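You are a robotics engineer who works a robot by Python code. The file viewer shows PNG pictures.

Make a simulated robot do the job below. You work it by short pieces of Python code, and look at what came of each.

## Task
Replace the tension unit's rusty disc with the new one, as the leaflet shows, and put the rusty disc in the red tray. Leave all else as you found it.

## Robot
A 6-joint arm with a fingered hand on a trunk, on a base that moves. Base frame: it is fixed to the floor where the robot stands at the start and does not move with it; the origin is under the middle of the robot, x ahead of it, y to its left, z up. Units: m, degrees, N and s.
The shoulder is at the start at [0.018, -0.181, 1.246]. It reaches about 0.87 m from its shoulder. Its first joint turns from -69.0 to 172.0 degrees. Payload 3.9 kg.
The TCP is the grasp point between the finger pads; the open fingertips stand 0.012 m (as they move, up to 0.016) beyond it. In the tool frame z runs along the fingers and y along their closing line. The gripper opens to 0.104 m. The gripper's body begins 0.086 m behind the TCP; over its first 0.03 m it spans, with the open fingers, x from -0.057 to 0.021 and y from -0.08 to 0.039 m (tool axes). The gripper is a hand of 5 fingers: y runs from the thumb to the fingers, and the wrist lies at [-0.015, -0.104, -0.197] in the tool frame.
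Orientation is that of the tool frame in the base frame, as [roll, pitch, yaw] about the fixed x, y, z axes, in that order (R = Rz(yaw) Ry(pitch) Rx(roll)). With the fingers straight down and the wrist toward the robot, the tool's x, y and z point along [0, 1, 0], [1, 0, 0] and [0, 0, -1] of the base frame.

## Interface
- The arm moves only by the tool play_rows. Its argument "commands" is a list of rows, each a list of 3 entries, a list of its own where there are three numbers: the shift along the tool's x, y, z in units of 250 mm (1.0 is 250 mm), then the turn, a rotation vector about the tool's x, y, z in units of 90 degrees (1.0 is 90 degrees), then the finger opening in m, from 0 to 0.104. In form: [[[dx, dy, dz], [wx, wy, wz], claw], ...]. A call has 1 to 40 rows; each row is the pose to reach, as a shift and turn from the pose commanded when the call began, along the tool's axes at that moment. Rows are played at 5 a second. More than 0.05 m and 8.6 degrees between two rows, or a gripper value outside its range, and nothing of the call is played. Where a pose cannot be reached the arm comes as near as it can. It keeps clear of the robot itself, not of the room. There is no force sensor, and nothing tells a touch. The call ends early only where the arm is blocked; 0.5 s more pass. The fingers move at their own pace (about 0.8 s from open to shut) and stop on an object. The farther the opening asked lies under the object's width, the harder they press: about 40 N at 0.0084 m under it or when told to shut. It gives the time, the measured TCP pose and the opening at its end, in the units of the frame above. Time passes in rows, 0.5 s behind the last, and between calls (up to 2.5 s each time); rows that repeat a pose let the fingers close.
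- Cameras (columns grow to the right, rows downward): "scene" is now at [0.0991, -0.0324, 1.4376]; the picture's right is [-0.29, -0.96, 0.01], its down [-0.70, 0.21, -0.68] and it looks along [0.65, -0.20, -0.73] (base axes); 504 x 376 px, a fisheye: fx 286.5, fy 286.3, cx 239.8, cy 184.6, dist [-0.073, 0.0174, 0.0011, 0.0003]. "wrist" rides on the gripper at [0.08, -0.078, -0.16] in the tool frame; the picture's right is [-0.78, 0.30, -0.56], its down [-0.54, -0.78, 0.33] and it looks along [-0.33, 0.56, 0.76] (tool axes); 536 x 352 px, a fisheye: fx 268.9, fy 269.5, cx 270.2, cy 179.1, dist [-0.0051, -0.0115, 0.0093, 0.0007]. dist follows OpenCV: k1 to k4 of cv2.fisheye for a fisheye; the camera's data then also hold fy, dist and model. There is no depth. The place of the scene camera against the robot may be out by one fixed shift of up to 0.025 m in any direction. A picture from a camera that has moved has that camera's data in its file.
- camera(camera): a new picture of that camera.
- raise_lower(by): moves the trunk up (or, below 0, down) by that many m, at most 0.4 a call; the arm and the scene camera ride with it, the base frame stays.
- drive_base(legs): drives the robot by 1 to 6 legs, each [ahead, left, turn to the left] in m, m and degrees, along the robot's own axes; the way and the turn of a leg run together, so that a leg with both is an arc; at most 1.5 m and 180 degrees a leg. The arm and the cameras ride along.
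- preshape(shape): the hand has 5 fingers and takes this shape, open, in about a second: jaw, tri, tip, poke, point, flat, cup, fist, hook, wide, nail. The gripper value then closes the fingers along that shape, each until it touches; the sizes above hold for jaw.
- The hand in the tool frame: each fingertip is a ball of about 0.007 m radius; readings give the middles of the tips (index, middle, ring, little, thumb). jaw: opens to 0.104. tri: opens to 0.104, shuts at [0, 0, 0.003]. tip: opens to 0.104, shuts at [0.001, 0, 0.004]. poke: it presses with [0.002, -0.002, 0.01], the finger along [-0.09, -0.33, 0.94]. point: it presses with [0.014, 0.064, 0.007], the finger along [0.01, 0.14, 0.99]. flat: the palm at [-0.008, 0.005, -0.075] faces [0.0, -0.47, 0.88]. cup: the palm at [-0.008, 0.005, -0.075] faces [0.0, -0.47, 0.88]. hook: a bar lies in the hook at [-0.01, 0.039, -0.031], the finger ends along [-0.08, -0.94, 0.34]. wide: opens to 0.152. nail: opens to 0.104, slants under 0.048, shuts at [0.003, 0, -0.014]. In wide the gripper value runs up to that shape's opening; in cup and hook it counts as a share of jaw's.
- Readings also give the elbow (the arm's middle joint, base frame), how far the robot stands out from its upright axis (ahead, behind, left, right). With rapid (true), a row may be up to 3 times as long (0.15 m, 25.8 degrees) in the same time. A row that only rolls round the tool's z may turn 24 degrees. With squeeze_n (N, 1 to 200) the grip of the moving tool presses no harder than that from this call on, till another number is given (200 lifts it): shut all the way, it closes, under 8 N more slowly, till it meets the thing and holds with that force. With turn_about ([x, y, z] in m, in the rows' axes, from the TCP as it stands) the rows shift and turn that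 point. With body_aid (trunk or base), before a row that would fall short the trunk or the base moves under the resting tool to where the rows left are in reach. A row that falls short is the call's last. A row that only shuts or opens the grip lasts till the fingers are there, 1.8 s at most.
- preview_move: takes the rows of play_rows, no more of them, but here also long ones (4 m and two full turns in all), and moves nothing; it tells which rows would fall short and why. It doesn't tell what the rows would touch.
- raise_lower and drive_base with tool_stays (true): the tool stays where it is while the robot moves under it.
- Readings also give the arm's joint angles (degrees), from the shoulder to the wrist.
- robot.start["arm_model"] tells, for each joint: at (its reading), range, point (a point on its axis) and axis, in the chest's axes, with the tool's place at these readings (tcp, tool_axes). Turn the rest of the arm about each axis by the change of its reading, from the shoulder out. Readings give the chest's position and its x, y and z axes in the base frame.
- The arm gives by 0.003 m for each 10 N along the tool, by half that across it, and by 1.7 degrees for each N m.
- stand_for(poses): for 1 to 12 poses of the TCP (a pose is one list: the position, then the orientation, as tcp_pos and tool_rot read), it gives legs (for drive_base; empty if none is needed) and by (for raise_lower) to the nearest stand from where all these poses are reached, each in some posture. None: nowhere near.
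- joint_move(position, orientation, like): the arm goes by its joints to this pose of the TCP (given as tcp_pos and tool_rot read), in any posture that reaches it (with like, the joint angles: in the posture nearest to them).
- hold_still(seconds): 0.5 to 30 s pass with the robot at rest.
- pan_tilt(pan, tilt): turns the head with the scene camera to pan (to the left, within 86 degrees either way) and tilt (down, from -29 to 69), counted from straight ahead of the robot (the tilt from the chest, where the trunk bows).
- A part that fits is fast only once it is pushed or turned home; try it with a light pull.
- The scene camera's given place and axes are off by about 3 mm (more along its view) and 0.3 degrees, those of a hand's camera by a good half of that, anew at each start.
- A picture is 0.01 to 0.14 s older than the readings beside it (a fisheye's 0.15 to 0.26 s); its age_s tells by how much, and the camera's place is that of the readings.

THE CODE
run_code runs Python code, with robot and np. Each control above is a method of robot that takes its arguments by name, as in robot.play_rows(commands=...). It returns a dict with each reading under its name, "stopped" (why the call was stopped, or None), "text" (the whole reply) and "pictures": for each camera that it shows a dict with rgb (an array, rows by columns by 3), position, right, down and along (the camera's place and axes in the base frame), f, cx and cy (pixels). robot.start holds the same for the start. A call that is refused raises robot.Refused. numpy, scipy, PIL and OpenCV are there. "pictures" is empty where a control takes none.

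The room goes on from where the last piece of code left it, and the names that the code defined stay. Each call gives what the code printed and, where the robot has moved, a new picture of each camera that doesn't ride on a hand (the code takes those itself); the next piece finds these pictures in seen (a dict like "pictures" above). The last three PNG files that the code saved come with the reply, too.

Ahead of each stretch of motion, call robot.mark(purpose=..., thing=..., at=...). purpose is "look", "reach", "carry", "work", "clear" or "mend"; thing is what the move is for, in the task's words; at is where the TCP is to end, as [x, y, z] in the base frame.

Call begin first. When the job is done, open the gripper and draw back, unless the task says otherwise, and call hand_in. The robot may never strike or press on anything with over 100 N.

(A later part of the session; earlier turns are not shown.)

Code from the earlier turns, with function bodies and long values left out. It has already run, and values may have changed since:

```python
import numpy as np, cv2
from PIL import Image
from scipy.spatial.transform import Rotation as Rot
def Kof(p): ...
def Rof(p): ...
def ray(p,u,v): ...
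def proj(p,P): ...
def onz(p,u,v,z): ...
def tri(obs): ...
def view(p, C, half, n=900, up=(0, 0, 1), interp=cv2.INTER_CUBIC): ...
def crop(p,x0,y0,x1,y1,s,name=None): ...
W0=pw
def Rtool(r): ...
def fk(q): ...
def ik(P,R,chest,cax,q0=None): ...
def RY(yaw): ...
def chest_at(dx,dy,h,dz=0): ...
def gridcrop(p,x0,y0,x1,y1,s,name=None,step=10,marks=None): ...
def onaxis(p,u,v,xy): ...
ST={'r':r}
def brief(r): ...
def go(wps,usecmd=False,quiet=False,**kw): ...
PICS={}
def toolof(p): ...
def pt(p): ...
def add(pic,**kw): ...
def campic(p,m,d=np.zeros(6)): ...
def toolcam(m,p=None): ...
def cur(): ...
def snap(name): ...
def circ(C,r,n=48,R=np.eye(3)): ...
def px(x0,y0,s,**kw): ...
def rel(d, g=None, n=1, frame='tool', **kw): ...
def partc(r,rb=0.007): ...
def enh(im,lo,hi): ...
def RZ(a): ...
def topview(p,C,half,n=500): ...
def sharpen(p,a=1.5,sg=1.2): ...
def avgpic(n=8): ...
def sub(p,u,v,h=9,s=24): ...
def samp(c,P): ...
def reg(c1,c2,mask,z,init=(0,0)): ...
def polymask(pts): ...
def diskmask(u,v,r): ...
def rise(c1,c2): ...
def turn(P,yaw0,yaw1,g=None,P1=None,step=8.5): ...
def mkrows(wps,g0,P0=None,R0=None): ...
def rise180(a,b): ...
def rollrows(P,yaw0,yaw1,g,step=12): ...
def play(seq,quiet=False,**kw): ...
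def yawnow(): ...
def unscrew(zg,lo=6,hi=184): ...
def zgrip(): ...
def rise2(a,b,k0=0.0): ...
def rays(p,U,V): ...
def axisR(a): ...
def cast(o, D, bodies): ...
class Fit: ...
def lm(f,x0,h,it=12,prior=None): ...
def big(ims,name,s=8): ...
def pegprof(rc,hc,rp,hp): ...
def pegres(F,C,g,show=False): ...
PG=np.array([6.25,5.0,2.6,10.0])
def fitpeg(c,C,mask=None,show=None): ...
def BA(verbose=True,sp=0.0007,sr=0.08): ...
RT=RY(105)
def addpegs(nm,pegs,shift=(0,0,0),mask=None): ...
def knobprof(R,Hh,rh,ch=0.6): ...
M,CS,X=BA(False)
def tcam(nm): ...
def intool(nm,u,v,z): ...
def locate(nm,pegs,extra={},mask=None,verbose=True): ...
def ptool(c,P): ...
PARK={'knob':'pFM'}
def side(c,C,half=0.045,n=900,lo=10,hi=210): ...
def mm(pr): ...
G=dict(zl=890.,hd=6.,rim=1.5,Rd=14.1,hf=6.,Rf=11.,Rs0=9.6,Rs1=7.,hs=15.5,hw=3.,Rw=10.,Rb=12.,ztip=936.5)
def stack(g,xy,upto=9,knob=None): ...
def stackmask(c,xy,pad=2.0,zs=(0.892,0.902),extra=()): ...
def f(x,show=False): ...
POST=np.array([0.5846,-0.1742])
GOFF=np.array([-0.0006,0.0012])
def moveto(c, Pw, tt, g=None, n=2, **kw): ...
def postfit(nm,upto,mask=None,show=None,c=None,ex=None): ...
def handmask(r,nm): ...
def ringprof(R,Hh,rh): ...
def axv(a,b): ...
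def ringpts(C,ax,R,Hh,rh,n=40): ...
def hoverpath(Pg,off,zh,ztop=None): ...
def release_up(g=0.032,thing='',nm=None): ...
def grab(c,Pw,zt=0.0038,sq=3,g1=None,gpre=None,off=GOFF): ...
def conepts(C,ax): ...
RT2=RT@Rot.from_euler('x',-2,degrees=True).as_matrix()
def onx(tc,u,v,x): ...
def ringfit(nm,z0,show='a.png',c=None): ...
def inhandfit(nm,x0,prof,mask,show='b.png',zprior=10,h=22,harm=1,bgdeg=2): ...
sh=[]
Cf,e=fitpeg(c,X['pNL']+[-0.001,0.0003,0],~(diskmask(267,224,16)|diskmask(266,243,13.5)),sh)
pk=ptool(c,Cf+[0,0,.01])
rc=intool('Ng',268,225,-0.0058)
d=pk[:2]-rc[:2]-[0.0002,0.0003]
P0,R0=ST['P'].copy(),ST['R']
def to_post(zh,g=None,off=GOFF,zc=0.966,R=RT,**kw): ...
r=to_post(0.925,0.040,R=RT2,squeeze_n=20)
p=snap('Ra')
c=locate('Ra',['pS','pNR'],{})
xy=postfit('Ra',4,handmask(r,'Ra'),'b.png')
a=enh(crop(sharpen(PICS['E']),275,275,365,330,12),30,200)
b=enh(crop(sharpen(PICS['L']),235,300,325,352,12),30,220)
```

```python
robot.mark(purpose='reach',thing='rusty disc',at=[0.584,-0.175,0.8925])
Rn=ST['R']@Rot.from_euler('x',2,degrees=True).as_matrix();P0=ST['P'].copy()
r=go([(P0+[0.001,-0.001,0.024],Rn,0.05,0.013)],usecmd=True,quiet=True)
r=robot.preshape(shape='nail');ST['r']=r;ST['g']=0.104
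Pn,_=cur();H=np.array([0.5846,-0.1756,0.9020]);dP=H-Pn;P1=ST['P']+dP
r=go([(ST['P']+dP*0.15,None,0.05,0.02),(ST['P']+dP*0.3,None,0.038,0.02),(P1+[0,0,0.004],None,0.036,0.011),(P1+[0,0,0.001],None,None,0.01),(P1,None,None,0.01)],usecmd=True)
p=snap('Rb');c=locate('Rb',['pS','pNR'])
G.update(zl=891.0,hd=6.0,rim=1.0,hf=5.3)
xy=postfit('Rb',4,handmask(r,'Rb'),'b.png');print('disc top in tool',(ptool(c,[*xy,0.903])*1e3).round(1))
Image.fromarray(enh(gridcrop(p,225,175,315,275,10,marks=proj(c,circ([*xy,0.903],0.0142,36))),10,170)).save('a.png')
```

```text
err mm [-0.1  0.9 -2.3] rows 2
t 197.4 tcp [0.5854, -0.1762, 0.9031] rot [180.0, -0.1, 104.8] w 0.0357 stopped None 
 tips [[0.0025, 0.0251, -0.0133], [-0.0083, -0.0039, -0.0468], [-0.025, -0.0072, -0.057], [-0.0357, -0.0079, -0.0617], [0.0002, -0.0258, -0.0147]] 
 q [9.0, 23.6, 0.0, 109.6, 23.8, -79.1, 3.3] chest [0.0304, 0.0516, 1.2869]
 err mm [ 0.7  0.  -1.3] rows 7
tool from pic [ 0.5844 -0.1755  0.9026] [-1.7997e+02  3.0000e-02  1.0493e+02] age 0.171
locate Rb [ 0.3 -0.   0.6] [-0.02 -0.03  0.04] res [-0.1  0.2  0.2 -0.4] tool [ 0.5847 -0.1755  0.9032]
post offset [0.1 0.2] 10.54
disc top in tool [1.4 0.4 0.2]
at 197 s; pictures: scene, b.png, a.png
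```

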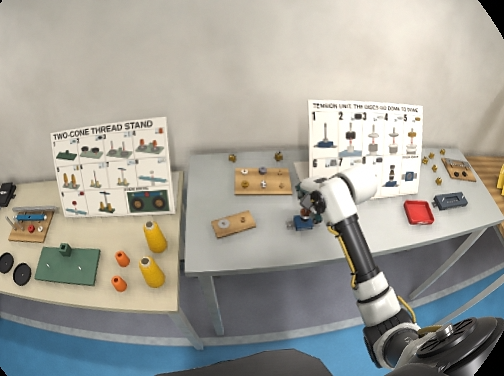

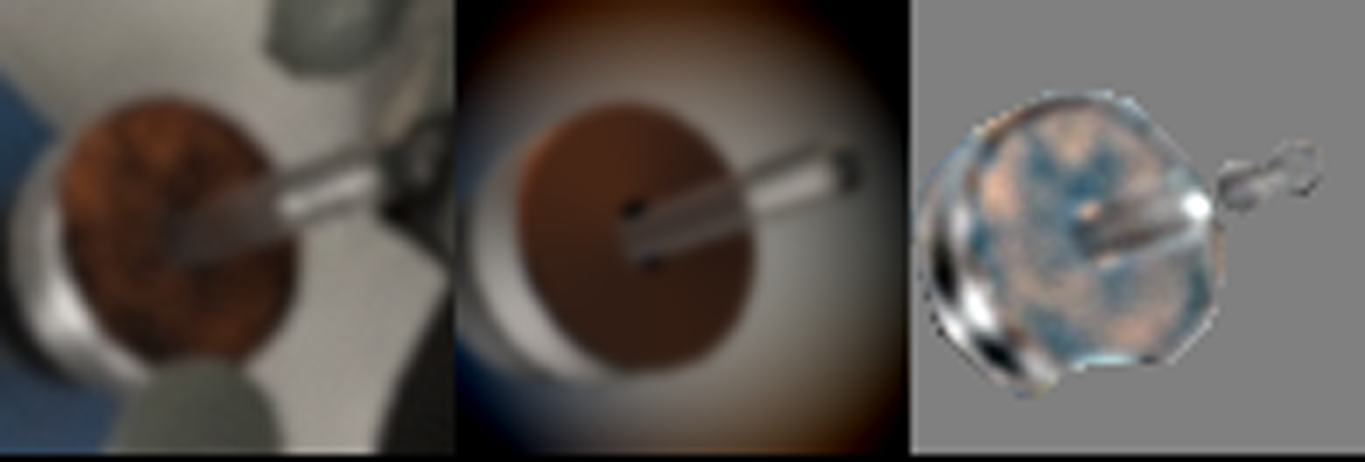

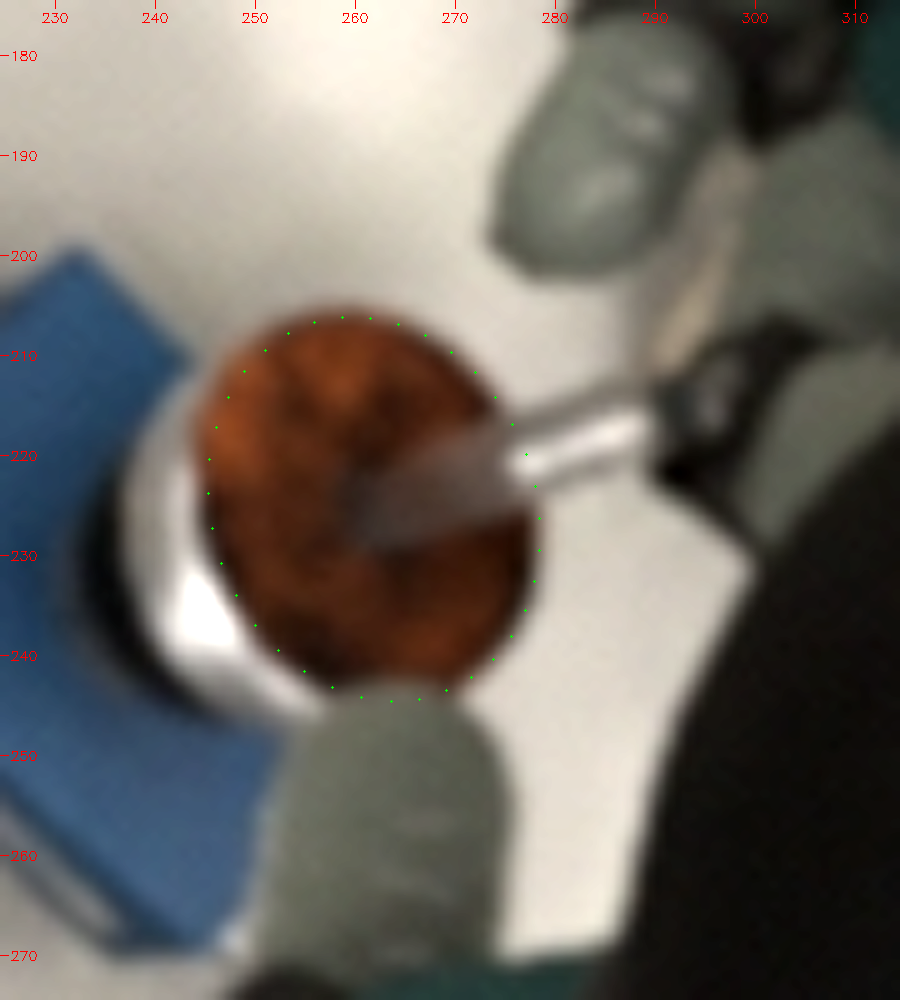

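```python
P1=ST['P']+ST['R']@np.array([0.0005,0.0004,0.0108])
r=go([(P1+[0,0,0.002],None,0.036,0.006),(P1,None,0.036,0.01),(P1,None,0.0,0.01),(P1,None,0.0,0.01)],usecmd=True,squeeze_n=5)
snap('Rc')
robot.mark(purpose='carry',thing='rusty disc',at=[0.56,-0.585,0.865])
r=go([(P1+[0,0,0.002],None,0.0,0.01),(P1+[0,0,0.016],None,0.0,0.005),(P1+[0,0,0.018],None,0.0,0.004)],usecmd=True)
p=snap('Rd');Image.fromarray(np.hstack([enh(gridcrop(PICS[k],230,180,305,265,10),10,170) for k in('Rc','Rd')])).save('a.png')
```

```text
t 199.7 tcp [0.584, -0.1753, 0.8924] rot [180.0, 0.0, 104.8] w 0.0226 stopped None 
 tips [[0.004, 0.0167, -0.0136], [-0.0085, -0.0032, -0.0516], [-0.0251, -0.0079, -0.0597], [-0.0364, -0.008, -0.0652], [0.0017, -0.0201, -0.0152]] 
 q [8.6, 22.7, 0.0, 108.5, 23.1, -77.8, 2.5] chest [0.0301, 0.0529, 1.2859]
 err mm [-0.9  0.3 -1.2] rows 5
tool from pic [ 0.5832 -0.1744  0.8926] [1.7997e+02 7.0000e-02 1.0481e+02] age 0.192
t 201.2 tcp [0.5846, -0.175, 0.9104] rot [180.0, -0.1, 104.8] w 0.0213 stopped None 
 tips [[0.0031, 0.017, -0.0131], [-0.0085, -0.004, -0.0577], [-0.0258, -0.005, -0.0636], [-0.0371, -0.0058, -0.0694], [0.0028, -0.02, -0.0147]] 
 q [9.6, 23.8, 0.0, 110.4, 24.1, -80.4, 3.7] chest [0.0301, 0.053, 1.2867]
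 err mm [-0.3  0.6 -1.2] rows 5
tool from pic [ 0.584  -0.1747  0.9102] [-179.9    -0.    104.83] age 0.179
at 201 s; pictures: scene, a.png
```

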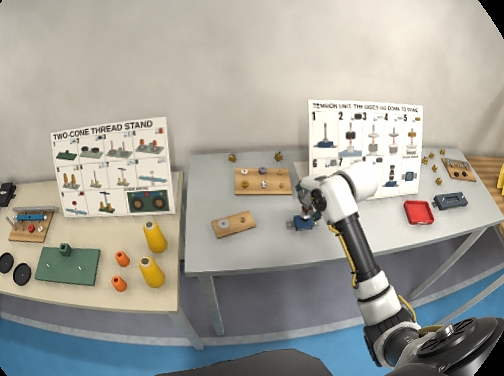

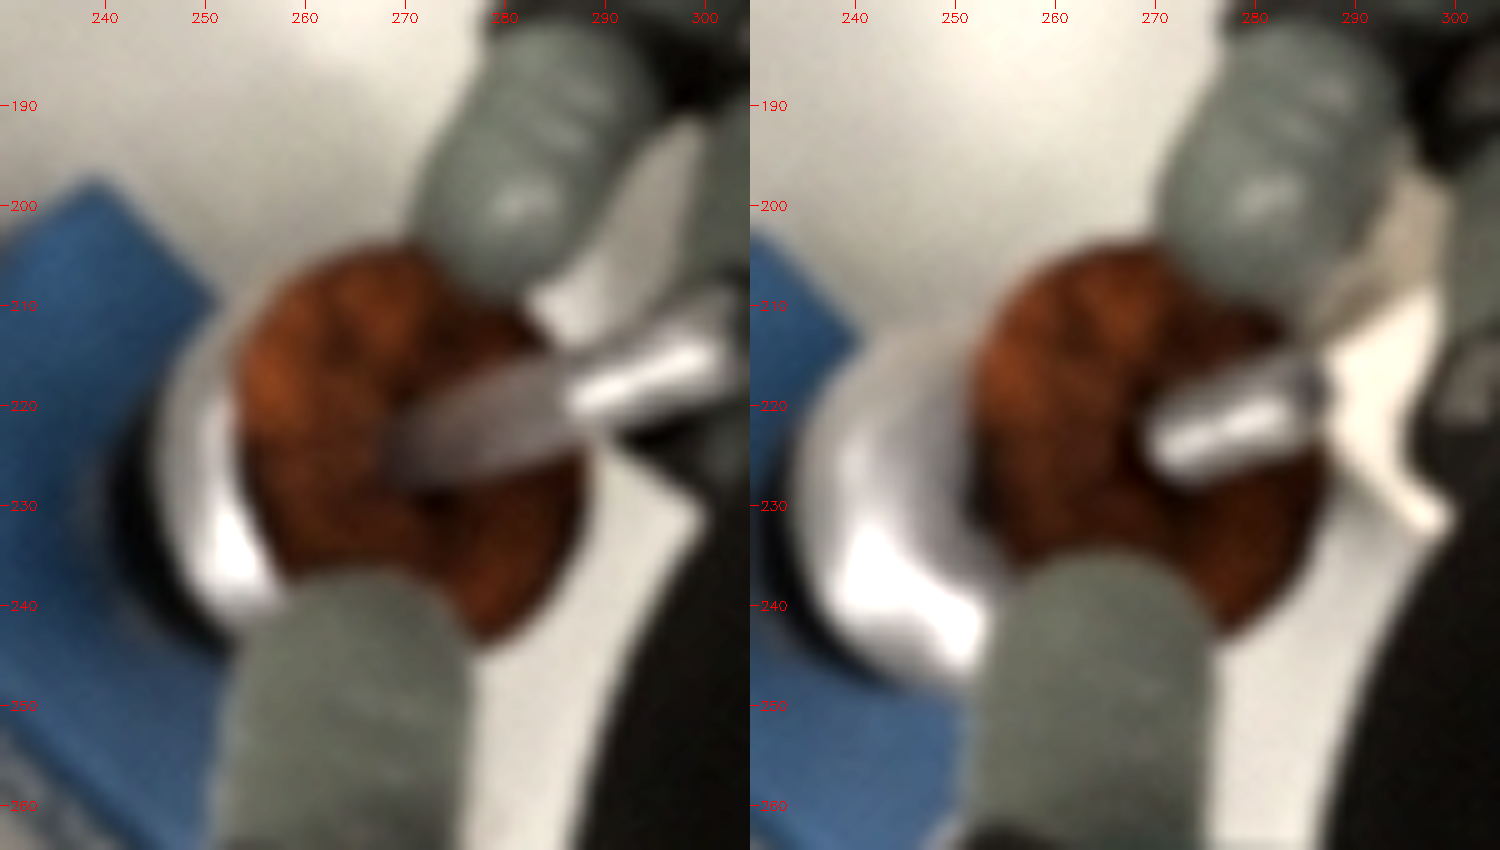

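```python
P0=ST['P'].copy()
r=go([(P0+[0,0,0.030],None,0.0,0.0075),(P0+[0,0,0.034],None,0.0,0.004)],usecmd=True)
p=snap('Re');Image.fromarray(enh(gridcrop(p,205,180,305,270,8),10,170)).save('a.png')
sc=robot.camera(camera='scene')['pictures']['scene']
Image.fromarray(np.hstack([gridcrop(PICS['N'],310,45,375,115,10),gridcrop(sc,390,175,460,245,10)])).save('b.png')
```

```text
t 202.7 tcp [0.5831, -0.1755, 0.9428] rot [180.0, -0.1, 104.8] w 0.0213 stopped None 
 tips [[0.0031, 0.017, -0.0131], [-0.0085, -0.004, -0.0577], [-0.0258, -0.005, -0.0636], [-0.0371, -0.0058, -0.0694], [0.0028, -0.02, -0.0147]] 
 q [11.8, 25.8, 0.0, 113.8, 26.0, -85.3, 5.9] chest [0.0302, 0.0528, 1.2867]
 err mm [-1.8  0.1 -2.8] rows 5
tool from pic [ 0.5841 -0.1755  0.9425] [-1.7994e+02 -1.0000e-02  1.0490e+02] age 0.182
at 203 s; pictures: scene, a.png, b.png
```

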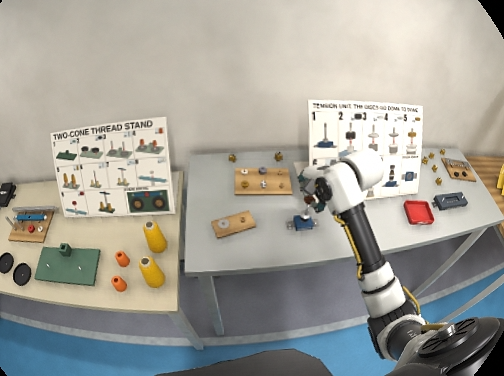

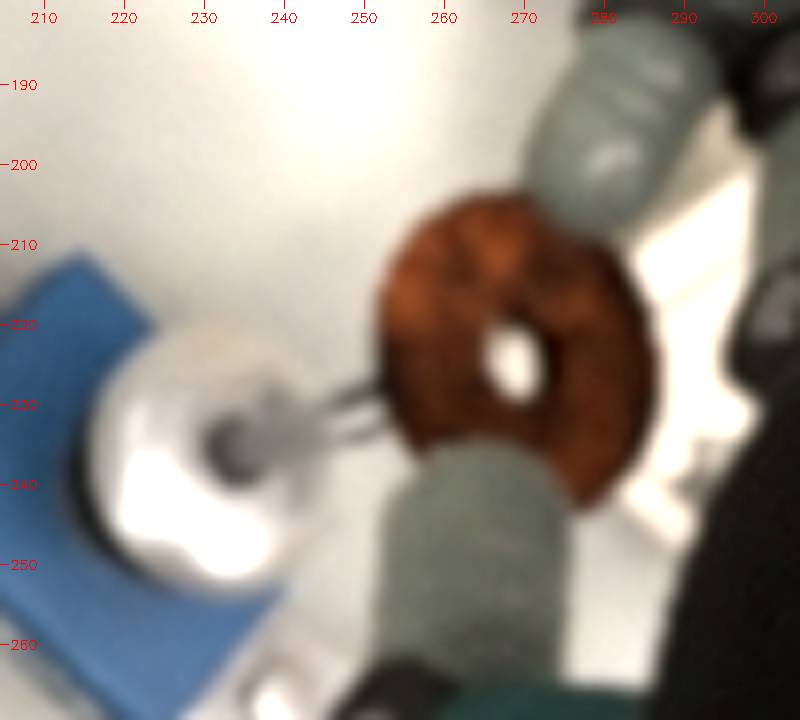

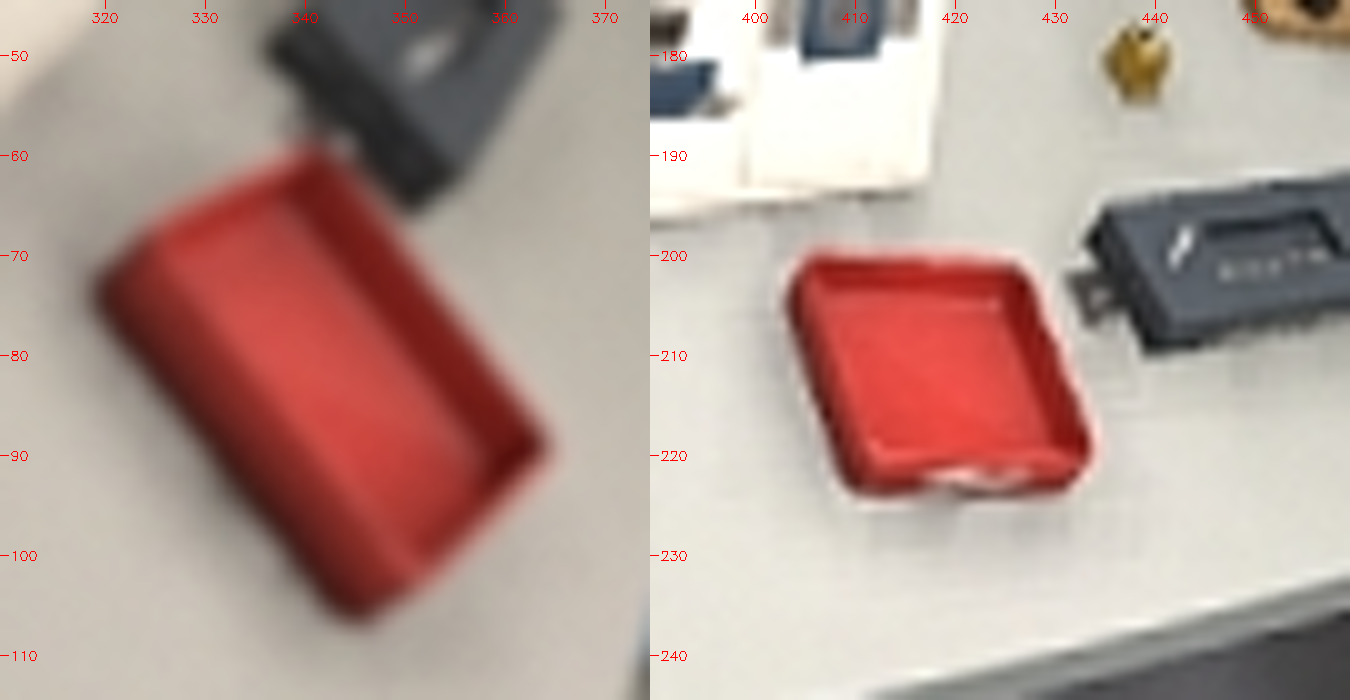

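```python
cN=CS['N'];pts=[]
for a,b in(((324.5,66.5),(404.5,199)),((341.5,58),(426.8,200)),((365,89),(434,219)),((350,104),(411,221.5))):
    P,e=tri([(cN,*a),(sc,*b)]);print(P.round(3),e,onz(cN,*a,0.868).round(3));pts.append(onz(cN,*a,0.868))
print(onz(cN,318.5,73.5,0.851).round(3),onz(cN,345,107.5,0.851).round(3));TR=np.mean(pts,0);print(TR)
for yw in(60,75,90): print(yw,ik([TR[0],TR[1],0.90],RY(yw),np.array(r['chest position']),r['chest axes']),ik([TR[0],TR[1],0.855],RY(yw),np.array(r['chest position']),r['chest axes']))
wps=[([0.575,-0.21,0.947],RY(102),None,0.02),([0.56,-0.40,0.94],RY(85),None,0.04),([TR[0],TR[1]+0.03,0.905],RY(72),None,0.04),([TR[0],TR[1]+0.004,0.888],RY(70),None,0.03),([TR[0],TR[1],0.882],RY(70),None,0.03)]
print(robot.preview_move(commands=mkrows(wps+[([TR[0],TR[1],0.852],RY(70),None,0.03)],0.0)[0])['text'])
```

```text
[ 0.605 -0.547  0.869] [array([ 0.3, -0.9]), array([-0.2,  0.5])] [ 0.604 -0.546  0.868]
[ 0.587 -0.647  0.867] [array([ 0.3, -1.1]), array([-0.3,  0.7])] [ 0.586 -0.639  0.868]
[ 0.504 -0.627  0.869] [array([ 0.5, -1.5]), array([-0.5,  1. ])] [ 0.504 -0.621  0.868]
[ 0.521 -0.532  0.862] [array([ 0.2, -0.6]), array([-0.2,  0.3])] [ 0.524 -0.518  0.868]
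[ 0.602 -0.541  0.851] [ 0.522 -0.525  0.851]
[ 0.55455015 -0.58105757  0.868     ]
60 (array([ -2.,  65.,   0.,  69.,  50., -45.,  29.]), 0.0, array([ 0.176, -0.407,  1.148])) (array([  5.,  58.,   0.,  61.,  46., -44.,  22.]), 0.0, array([ 0.192, -0.383,  1.112]))
75 (array([  1.,  67.,   0.,  64.,  68., -43.,   1.]), 0.0, array([ 0.183, -0.41 ,  1.157])) (array([  9.,  59.,   0.,  55.,  64., -43.,  -7.]), 0.0, array([ 0.202, -0.386,  1.124]))
90 (array([ 12.,  65.,   0.,  53.,  81., -51., -30.]), 0.0, array([ 0.208, -0.401,  1.156])) (array([ 22.,  58.,   0.,  41.,  76., -51., -40.]), 0.0, array([ 0.237, -0.377,  1.135]))
would fall short: row 7, 8, 9, 10 (row 7: the arm can't take that pose from this posture; short by 0.032 m and 3.0 degrees; another posture of the arm reaches the last pose; with body_aid the robot looks for a place from which the rows are in reach)
fingertips at the last pose, as now bent (base frame): [[0.574, -0.584, 0.867], [0.551, -0.588, 0.912], [0.543, -0.603, 0.918], [0.538, -0.614, 0.924], [0.539, -0.571, 0.869]]
at 203 s; pictures: scene
```

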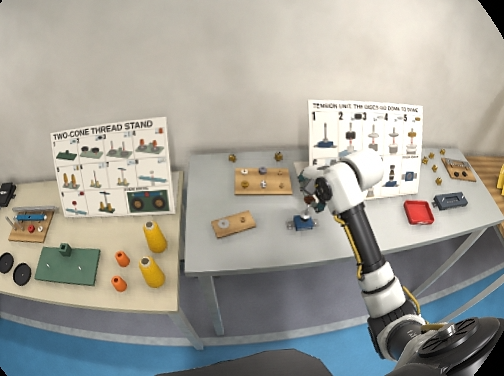

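```python
TR=np.array([0.554,-0.584])
wps=[([0.580,-0.205,0.943],RY(100),None,0.016),([0.572,-0.27,0.905],RY(88),None,0.03),([0.565,-0.38,0.886],RY(74),None,0.04),([0.558,-0.50,0.884],RY(65),None,0.04),([TR[0],TR[1]+0.008,0.882],RY(62),None,0.03),([TR[0],TR[1],0.878],RY(62),None,0.03)]
rows=mkrows(wps+[([TR[0],TR[1],0.852],RY(62),None,0.03)],0.0)[0];print(robot.preview_move(commands=rows)['text'])
q=r['joint angles']
for P,R,_,_ in wps:
    o=ik(P,R,np.array(r['chest position']),r['chest axes'],q);q=o[0];print(P,o)
```

```text
every row is in reach
fingertips at the last pose, as now bent (base frame): [[0.572, -0.589, 0.867], [0.549, -0.59, 0.912], [0.54, -0.603, 0.918], [0.533, -0.614, 0.924], [0.54, -0.572, 0.869]]
[0.58, -0.205, 0.943] (array([  8.,  33.,   0., 114.,  28., -81.,  13.]), 0.0, array([ 0.196, -0.279,  1.014]))
[0.572, -0.27, 0.905] (array([  0.,  41.,   0., 109.,  26., -70.,  26.]), 0.0, array([ 0.164, -0.322,  1.035]))
[0.565, -0.38, 0.886] (array([ -8.,  55.,   0., 100.,  30., -57.,  41.]), 0.0, array([ 0.147, -0.381,  1.093]))
[0.558, -0.5, 0.884] (array([-10.,  64.,   0.,  84.,  41., -46.,  41.]), 0.0, array([ 0.154, -0.408,  1.139]))
[np.float64(0.554), np.float64(-0.576), 0.882] (array([ -0.,  63.,   0.,  67.,  50., -44.,  25.]), 0.0, array([ 0.178, -0.4  ,  1.135]))
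[np.float64(0.554), np.float64(-0.584), 0.878] (array([  2.,  62.,   0.,  64.,  51., -44.,  21.]), 0.0, array([ 0.184, -0.396,  1.131]))
at 203 s; pictures: scene
```

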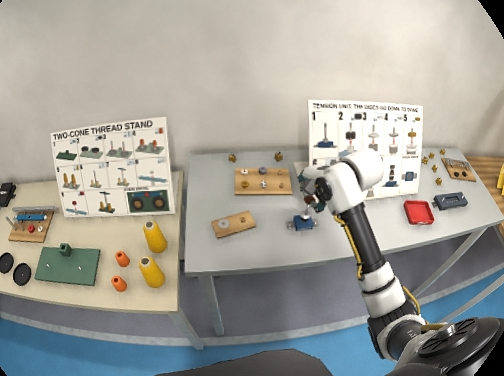

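```python
TRp=TR+RY(62)[:2,1]*0.005
wps[-2]=([TRp[0],TRp[1]+0.008,0.882],RY(62),None,0.03);wps[-1]=([TRp[0],TRp[1],0.876],RY(62),None,0.03)
r=go(wps)
p=snap('T1');crop(p,100,80,440,352,4,'a.png')
```

```text
t 207.1 tcp [0.5584, -0.5866, 0.8775] rot [179.7, 0.3, 61.9] w 0.0213 stopped None 
 tips [[0.0031, 0.017, -0.0131], [-0.0085, -0.004, -0.0577], [-0.0258, -0.005, -0.0636], [-0.0371, -0.0058, -0.0694], [0.0028, -0.02, -0.0147]] 
 q [2.8, 61.4, 0.0, 64.6, 49.1, -44.5, 22.2] chest [0.0308, 0.0504, 1.287]
 err mm [-0.  -0.3  1.5] rows 16
tool from pic [ 0.5593 -0.5862  0.8767] [179.71   0.2   61.94] age 0.174
at 207 s; pictures: scene, a.png
```

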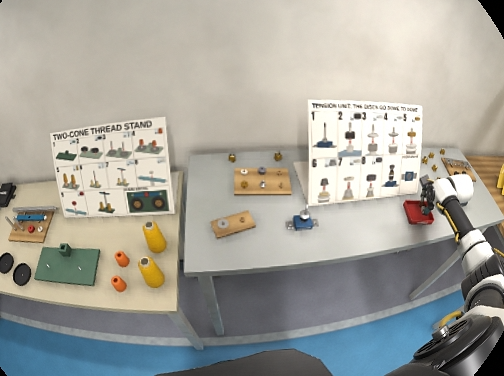

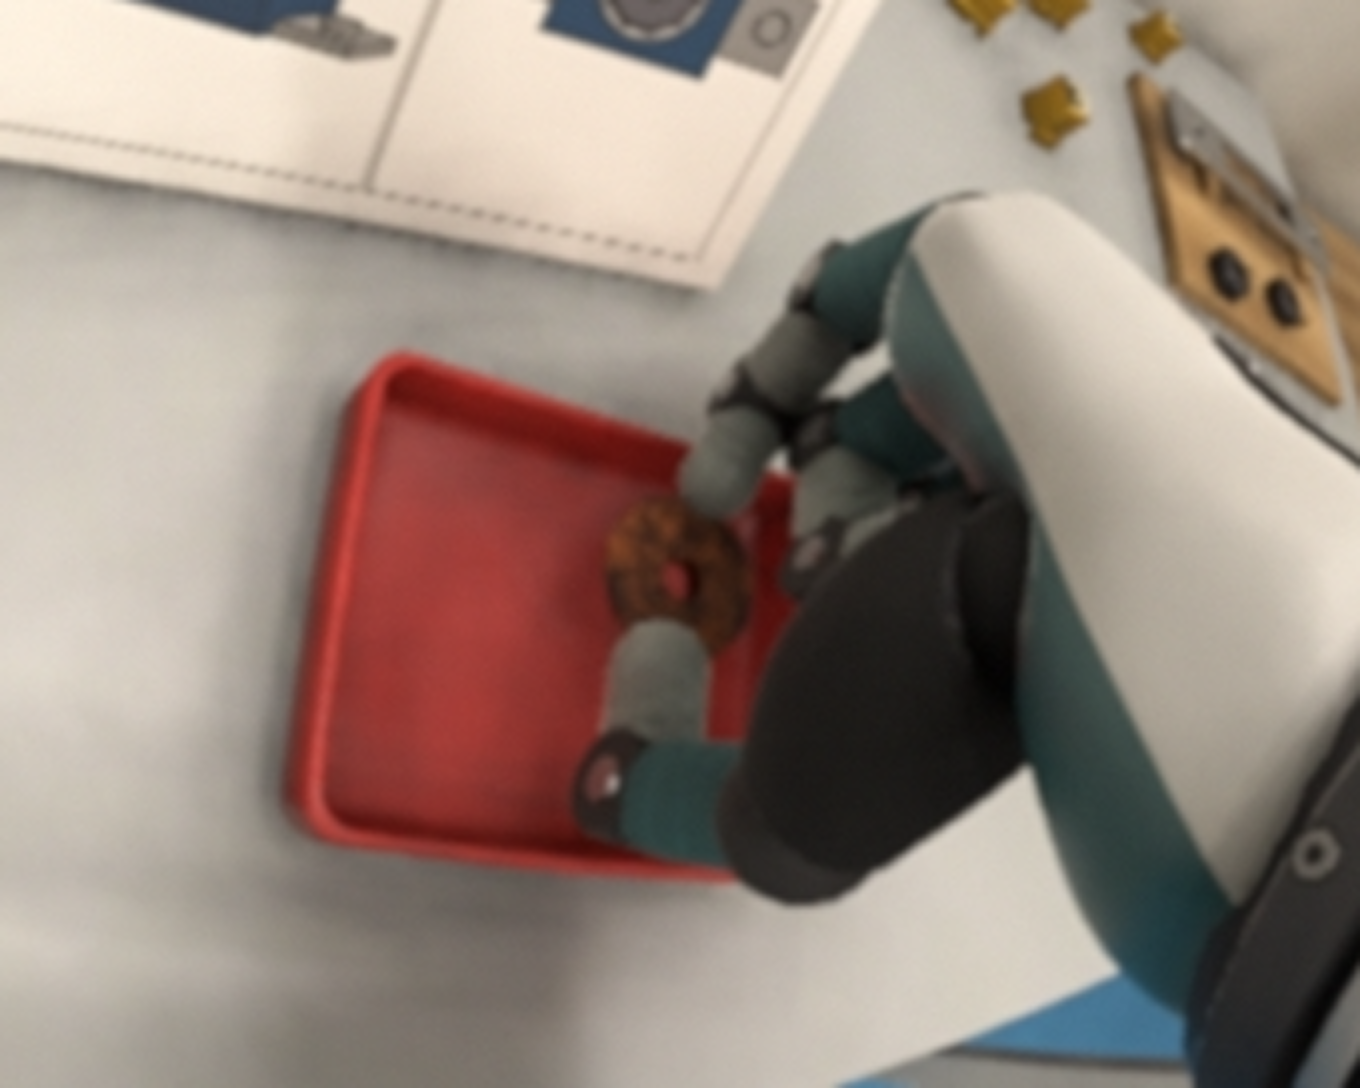

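```python
c=campic(PICS['T1'],M)
for a,b in(((324.5,66.5),(197.5,167.5)),((350,104),(176.5,288.3)),((341.5,58),(295.7,197.5))):
    P,e=tri([(cN,*a),(c,*b)]);print(P.round(3),e,(ptool(c,onz(c,*b,0.868))*1e3).round(0))
Pn,_=cur();dz=0.8525-Pn[2];P0=ST['P'].copy()
r=go([(P0+[0,0,dz+0.004],None,0.0,0.008),(P0+[0,0,dz],None,0.0,0.003)],usecmd=True)
p=snap('T2');crop(p,150,130,350,320,5,'a.png')
```

```text
[ 0.603 -0.54   0.87 ] [array([0.1, 0.9]), array([ 1. , -2.1])] [61. 16.  9.]
[ 0.521 -0.523  0.865] [array([0.5, 0.7]), array([ 0.5, -2.4])] [ 38. -65.   8.]
[ 0.586 -0.625  0.873] [array([0.1, 0.7]), array([ 0.8, -1.5])] [-24.  44.   9.]
t 208.5 tcp [0.5612, -0.5869, 0.8597] rot [178.7, 0.1, 62.2] w 0.0225 stopped None 
 tips [[0.0028, 0.018, -0.0136], [-0.0085, -0.004, -0.0577], [-0.0258, -0.005, -0.0636], [-0.0371, -0.0058, -0.0694], [0.0028, -0.02, -0.0147]] 
 q [6.7, 57.7, 0.0, 59.7, 47.4, -42.5, 17.8] chest [0.0277, 0.0532, 1.2859]
 err mm [ 2.8 -0.6  8.3] rows 5
tool from pic [ 0.5627 -0.5867  0.8595] [1.785e+02 1.500e-01 6.223e+01] age 0.193
at 209 s; pictures: scene, a.png
```

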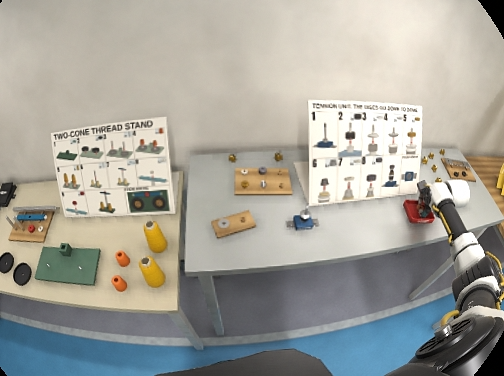

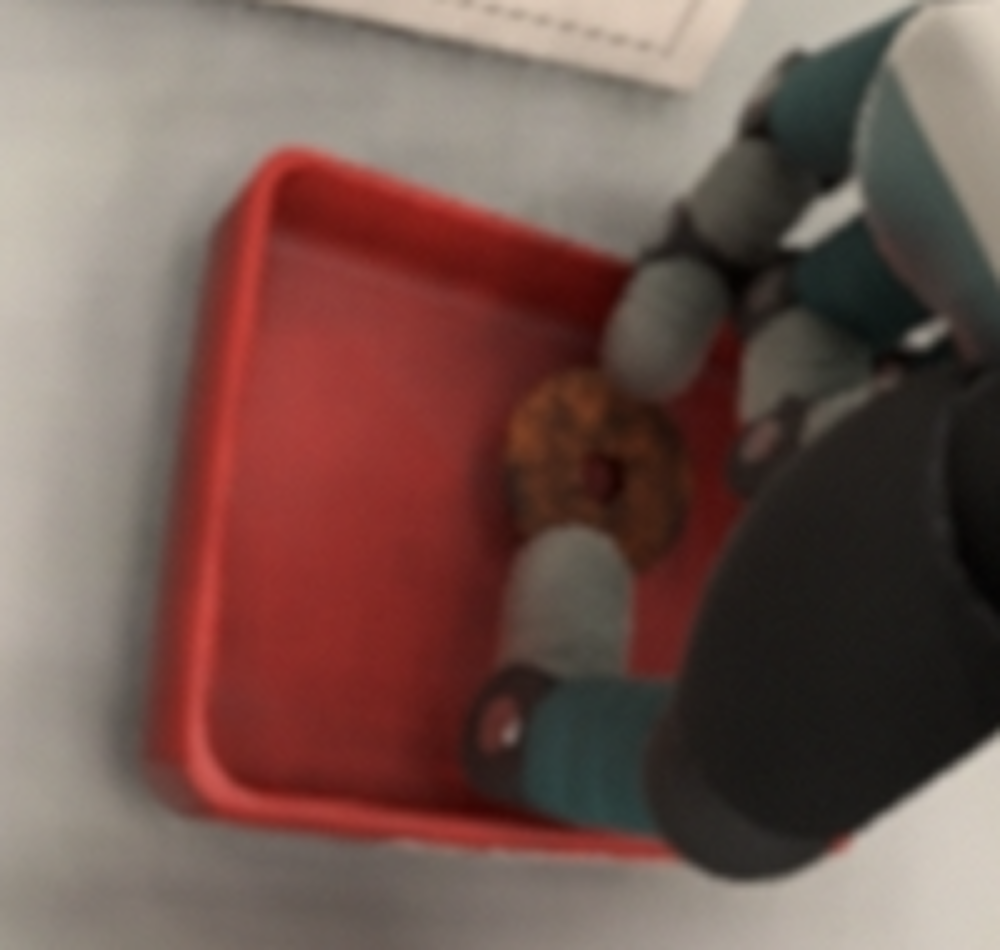

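```python
robot.mark(purpose='mend',thing='rusty disc',at=[0.557,-0.585,0.852])
P0=ST['P'].copy();R0=ST['R'];Rn=RZ(-27)@R0@Rot.from_euler('x',4,degrees=True).as_matrix()
sh_=np.array([-0.002,0.001,0])
wps=[(P0+[0,0,0.012],None,0.0,0.012),(P0+sh_+[0,0,0.012],Rn,0.0,0.01),(P0+sh_+[0,0,0.001],None,0.0,0.004)]
print(robot.preview_move(commands=mkrows(wps,0.0,P0,R0)[0])['text'][:200])
r=go(wps,usecmd=True)
p=snap('T3');crop(p,150,130,350,330,5,'a.png')
```

```text
every row is in reach
fingertips at the last pose, as now bent (base frame): [[0.571, -0.598, 0.867], [0.552, -0.591, 0.912], [0.538, -0.599, 0.918], [0.528, -0.605, 0.924], [0.55, -0.568, 0.871]]
t 210.5 tcp [0.5589, -0.5861, 0.8548] rot [-176.1, -0.1, 35.2] w 0.0218 stopped None 
 tips [[0.0028, 0.0186, -0.013], [-0.0085, -0.004, -0.0577], [-0.0258, -0.005, -0.0636], [-0.0371, -0.0058, -0.0694], [0.0028, -0.02, -0.0147]] 
 q [15.4, 51.4, 0.0, 56.2, 25.7, -57.9, 47.2] chest [0.0311, 0.0496, 1.2847]
 err mm [ 2.5 -0.8  2.4] rows 8
tool from pic [ 0.5599 -0.5846  0.8535] [-176.09    0.     35.23] age 0.164
at 211 s; pictures: scene, a.png
```

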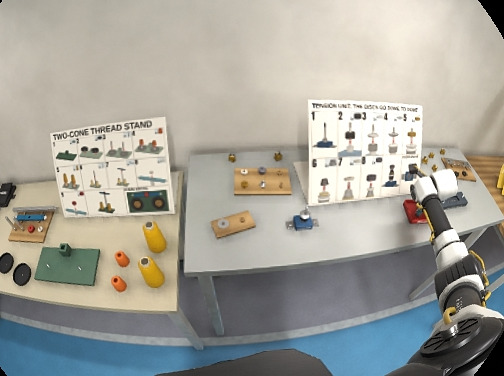

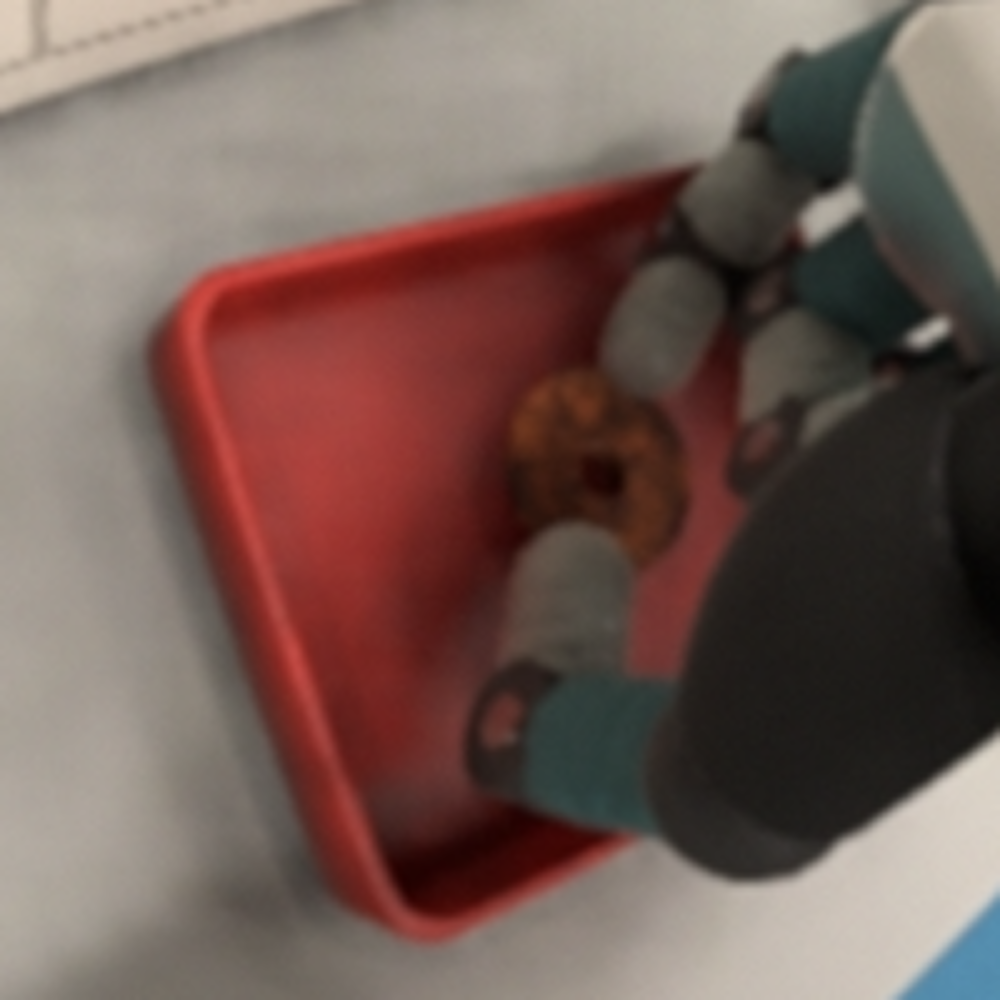

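```python
P0=ST['P'].copy();robot.mark(purpose='clear',thing='rusty disc',at=[0.557,-0.585,0.89])
r=go([(P0+[0,0,-0.0025],None,0.0,0.01),(P0+[0,0,-0.0025],None,0.032,0.01),(P0+[0,0,0.012],None,None,0.015),(P0+[0,0.004,0.034],None,None,0.025)],usecmd=True,squeeze_n=20,quiet=True)
snap('T4')
ND=np.array([0.5973,0.0406]);NOFF=np.array([0.001,0.0])
H=np.r_[ND-(RT@np.r_[NOFF,0])[:2],0.885]
robot.mark(purpose='reach',thing='new disc',at=[float(H[0]),float(H[1]),0.862])
wps=[([0.558,-0.52,0.892],RY(50),None,0.04),([0.565,-0.39,0.895],RY(72),None,0.045),([0.572,-0.29,0.93],RY(88),None,0.045),([0.578,-0.22,0.958],RY(97),None,0.045),([0.585,-0.11,0.958],RY(103),0.036,0.045),([0.592,-0.03,0.935],RT,None,0.045),(H+[-0.001,-0.012,0.015],RT,None,0.035),(H+[0,0,0.003],RT,None,0.02),(H,RT,None,0.02)]
print(robot.preview_move(commands=mkrows(wps,0.032)[0])['text'][:200])
r=go(wps)
p=snap('Da');crop(p,0,0,536,352,2.5,'a.png');crop(PICS['T4'],130,130,350,330,4,'b.png')
```

```text
err mm [ 0.8 -0.1  1.8] rows 4
tool from pic [ 0.5583 -0.5806  0.8878] [-1.7619e+02 -1.0000e-01  3.5270e+01] age 0.168
would fall short: row 16, 17, 18, 19 (row 16: the arm would meet the robot's body; short by 0.026 m and 0.0 degrees; no clear posture reaches the last pose from here; it does with the base 0.0 m ahead
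t 216.2 tcp [0.5968, -0.0217, 0.9308] rot [-179.7, -0.2, 104.8] w 0.0359 stopped None 
 tips [[0.0022, 0.0251, -0.0143], [-0.0087, -0.0034, -0.047], [-0.0253, -0.0066, -0.0553], [-0.0375, -0.0082, -0.0624], [0.0019, -0.0259, -0.0147]] 
 q [20.0, -9.4, 0.0, 105.0, -6.0, -87.5, -6.4] chest [0.0309, 0.0544, 1.2869]
 err mm [ -0.8 -61.3  45.8] rows 19
tool from pic [ 0.5966 -0.0225  0.9288] [-179.67   -0.19  104.79] age 0.192
at 216 s; pictures: scene, a.png, b.png
```

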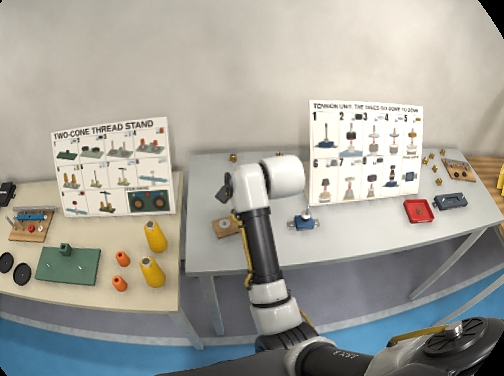

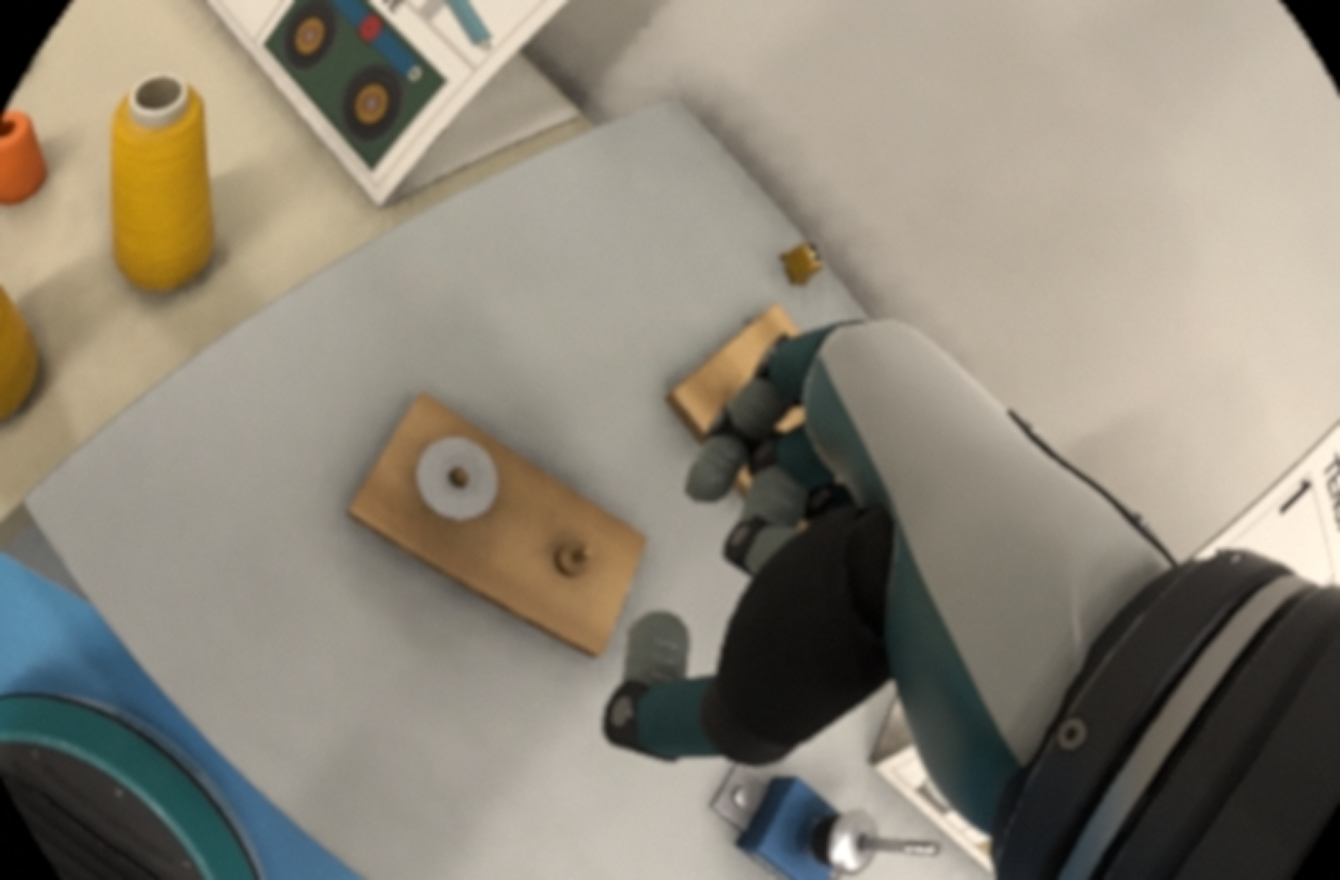

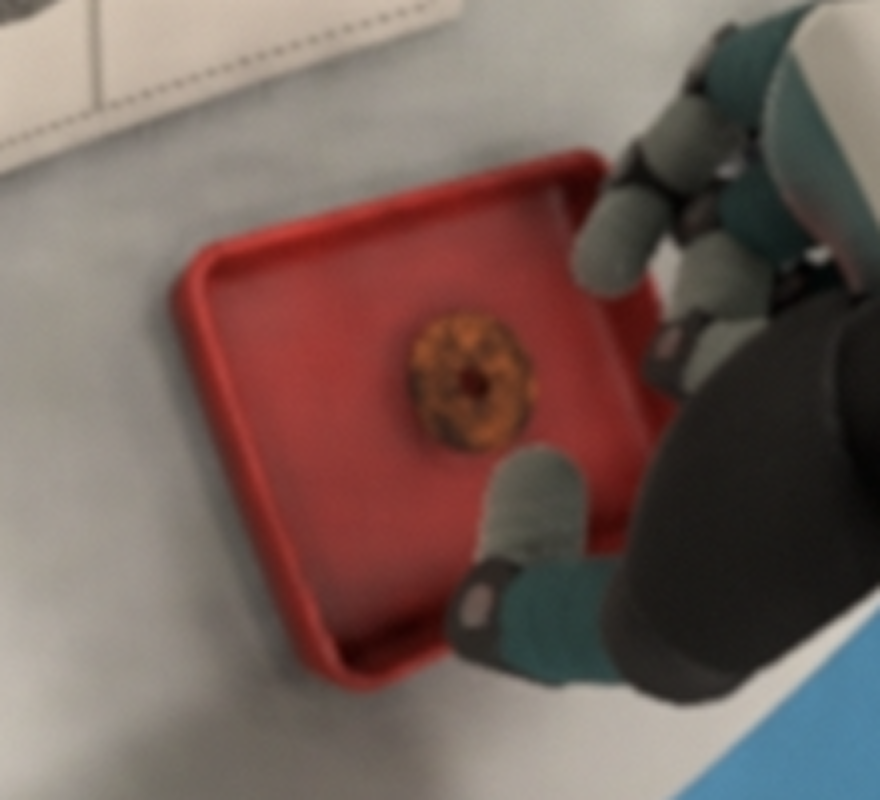

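```python
print(r['text'][:400])
for yw in(120,130,140,150,160):
    R_=RY(yw);H=np.r_[ND-(R_@np.r_[NOFF,0])[:2],0.885]
    wps=[([0.597,-0.005,0.92],RY(105+(yw-105)*0.7),None,0.02),(H+[0,-0.01,0.012],R_,None,0.03),(H,R_,None,0.02),(H+[0,0.003,-0.028],R_,None,0.02),(H+[-0.003,0.003,0.02],R_,None,0.04)]
    print(yw,robot.preview_move(commands=mkrows(wps,0.036)[0])['text'][:260])
```

```text
time: 216.2
tcp_pos: [0.5968, -0.0217, 0.9308]
tool_rot: [-179.7, -0.2, 104.8]
grip_width: 0.0359
shape: nail
fingertips: [[0.0022, 0.0251, -0.0143], [-0.0087, -0.0034, -0.047], [-0.0253, -0.0066, -0.0553], [-0.0375, -0.0082, -0.0624], [0.0019, -0.0259, -0.0147]]
joint angles: [20.0, -9.4, 0.0, 105.0, -6.0, -87.5, -6.4]
elbow: [0.2235, -0.0379, 0.9894]
out of reach, approached as far as the arm ca
120 would fall short: row 3, 4, 5, 6, 7, 8, 9 (row 3: the arm would meet the robot's body; short by 0.014 m and 1.0 degrees; another posture of the arm reaches the last pose; with body_aid the robot looks for a place from which the rows are in reach)
fingertips at
130 would fall short: row 6, 7, 8, 9, 10 (row 6: the arm would meet the robot's body; short by 0.009 m and 0.0 degrees; another posture of the arm reaches the last pose; with body_aid the robot looks for a place from which the rows are in reach)
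fingertips at the 
140 every row is in reach
fingertips at the last pose, as now bent (base frame): [[0.608, 0.066, 0.92], [0.597, 0.036, 0.953], [0.608, 0.024, 0.961], [0.616, 0.015, 0.968], [0.575, 0.027, 0.921]]
150 every row is in reach
fingertips at the last pose, as now bent (base frame): [[0.604, 0.068, 0.92], [0.599, 0.038, 0.953], [0.611, 0.027, 0.961], [0.621, 0.02, 0.968], [0.578, 0.024, 0.921]]
160 every row is in reach
fingertips at the last pose, as now bent (base frame): [[0.6, 0.07, 0.92], [0.6, 0.039, 0.953], [0.614, 0.031, 0.961], [0.625, 0.026, 0.968], [0.583, 0.022, 0.921]]
at 216 s; pictures: scene
```

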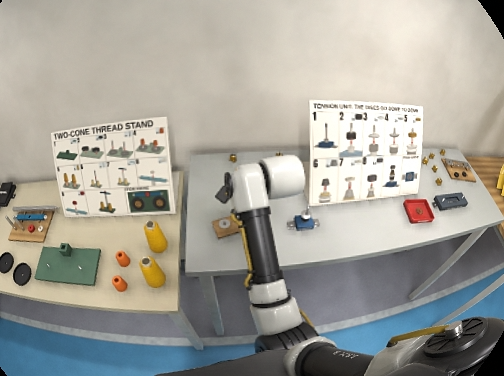

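```python
RD=RY(148);H=np.r_[ND-(RD@np.r_[NOFF,0])[:2],0.880]
robot.mark(purpose='reach',thing='new disc',at=[float(H[0]),float(H[1]),0.862])
r=go([([0.597,-0.005,0.92],RY(135),None,0.02),(H+[0,-0.01,0.015],RD,None,0.02),(H+[0,0,0.002],RD,None,0.02),(H,RD,None,0.02)])
p=snap('Db');crop(p,100,100,400,352,4,'a.png')
def discprof(Rd=14.3,hd=5.5,rim=1.0,rh=3.8): return mm([(rh,-hd),(rh,0),(Rd,0),(Rd,-rim),(Rd*.72,-rim-(hd-rim)*.6),(5,-hd),(rh,-hd)])
def fitdisc(c,C,mask=None,free=False):
    dist=np.linalg.norm(C-c['position']);F=Fit(c,proj(c,C),int(0.019*269/dist)+1,mask,ss=3)
    def f(x,sh=False):
        Cc=C+np.r_[x[:2],0]*1e-3;return F.res([(Cc,(0,0,1),discprof(*(x[2:] if free else []))),(np.r_[Cc[:2],0.8659],(0,0,1),pegprof(*PG))],sh,ao=(np.r_[Cc[:2],0.860],0.012,0.006))
    x,e=lm(f,[0,0]+([14.3] if free else []),0.2,8);return C+np.r_[x[:2],0]*1e-3,e,f(x,True),x
ims=[];obs=[]
CS['Da']=locate('Da',['pS']);CS['Db']=campic(p,M)
for k in('B','E','L','Ng','Da','Db'):
    C,e,im,x=fitdisc(CS[k],np.r_[ND,0.8715],handmask(PICS[k]['r'],k) if k=='Db' else None,True);ims.append(im);obs.append((CS[k],*proj(CS[k],C)));print(k,C.round(4),e,x.round(1))
print(tri(obs));big(ims,'b.png',5)
```

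```text
t 218.9 tcp [0.5968, 0.0419, 0.8816] rot [-180.0, 0.0, 147.7] w 0.0359 stopped None 
 tips [[0.0022, 0.0251, -0.0143], [-0.0087, -0.0034, -0.047], [-0.0253, -0.0066, -0.0553], [-0.0375, -0.0082, -0.0624], [0.0019, -0.0259, -0.0147]] 
 q [24.4, -6.6, 0.0, 92.6, 19.8, -89.5, -42.0] chest [0.0312, 0.0549, 1.2869]
 err mm [-1.3  1.8  1.6] rows 9
tool from pic [0.5958 0.0426 0.8795] [ 1.7998e+02 -1.0000e-02  1.4773e+02] age 0.181
locate Da [-0.4  2.8  0.8] [0.01 0.   0.  ] res [-0.1 -0. ] tool [ 0.5962 -0.0197  0.9296]
B [0.5972 0.0404 0.8715] 4.66 [-0.1 -0.2 15.1]
E [0.5969 0.04   0.8715] 5.07 [-0.4 -0.6 14.2]
L [0.596  0.0395 0.8715] 4.97 [-1.3 -1.1 14.2]
Ng [0.5966 0.0406 0.8715] 4.27 [-0.7 -0.  15.1]
Da [0.5971 0.04   0.8715] 3.52 [-0.2 -0.6 15.1]
Db [0.5971 0.0403 0.8715] 4.87 [-0.2 -0.3 15.2]
(array([0.5968046 , 0.04021787, 0.87150468]), [array([-0.2,  0.3]), array([-0.1, -0.1]), array([0.5, 0.1]), array([0.6, 0.2]), array([-0.3,  0. ]), array([-0.3,  0.1])])
at 219 s; pictures: scene, a.png, b.png
```

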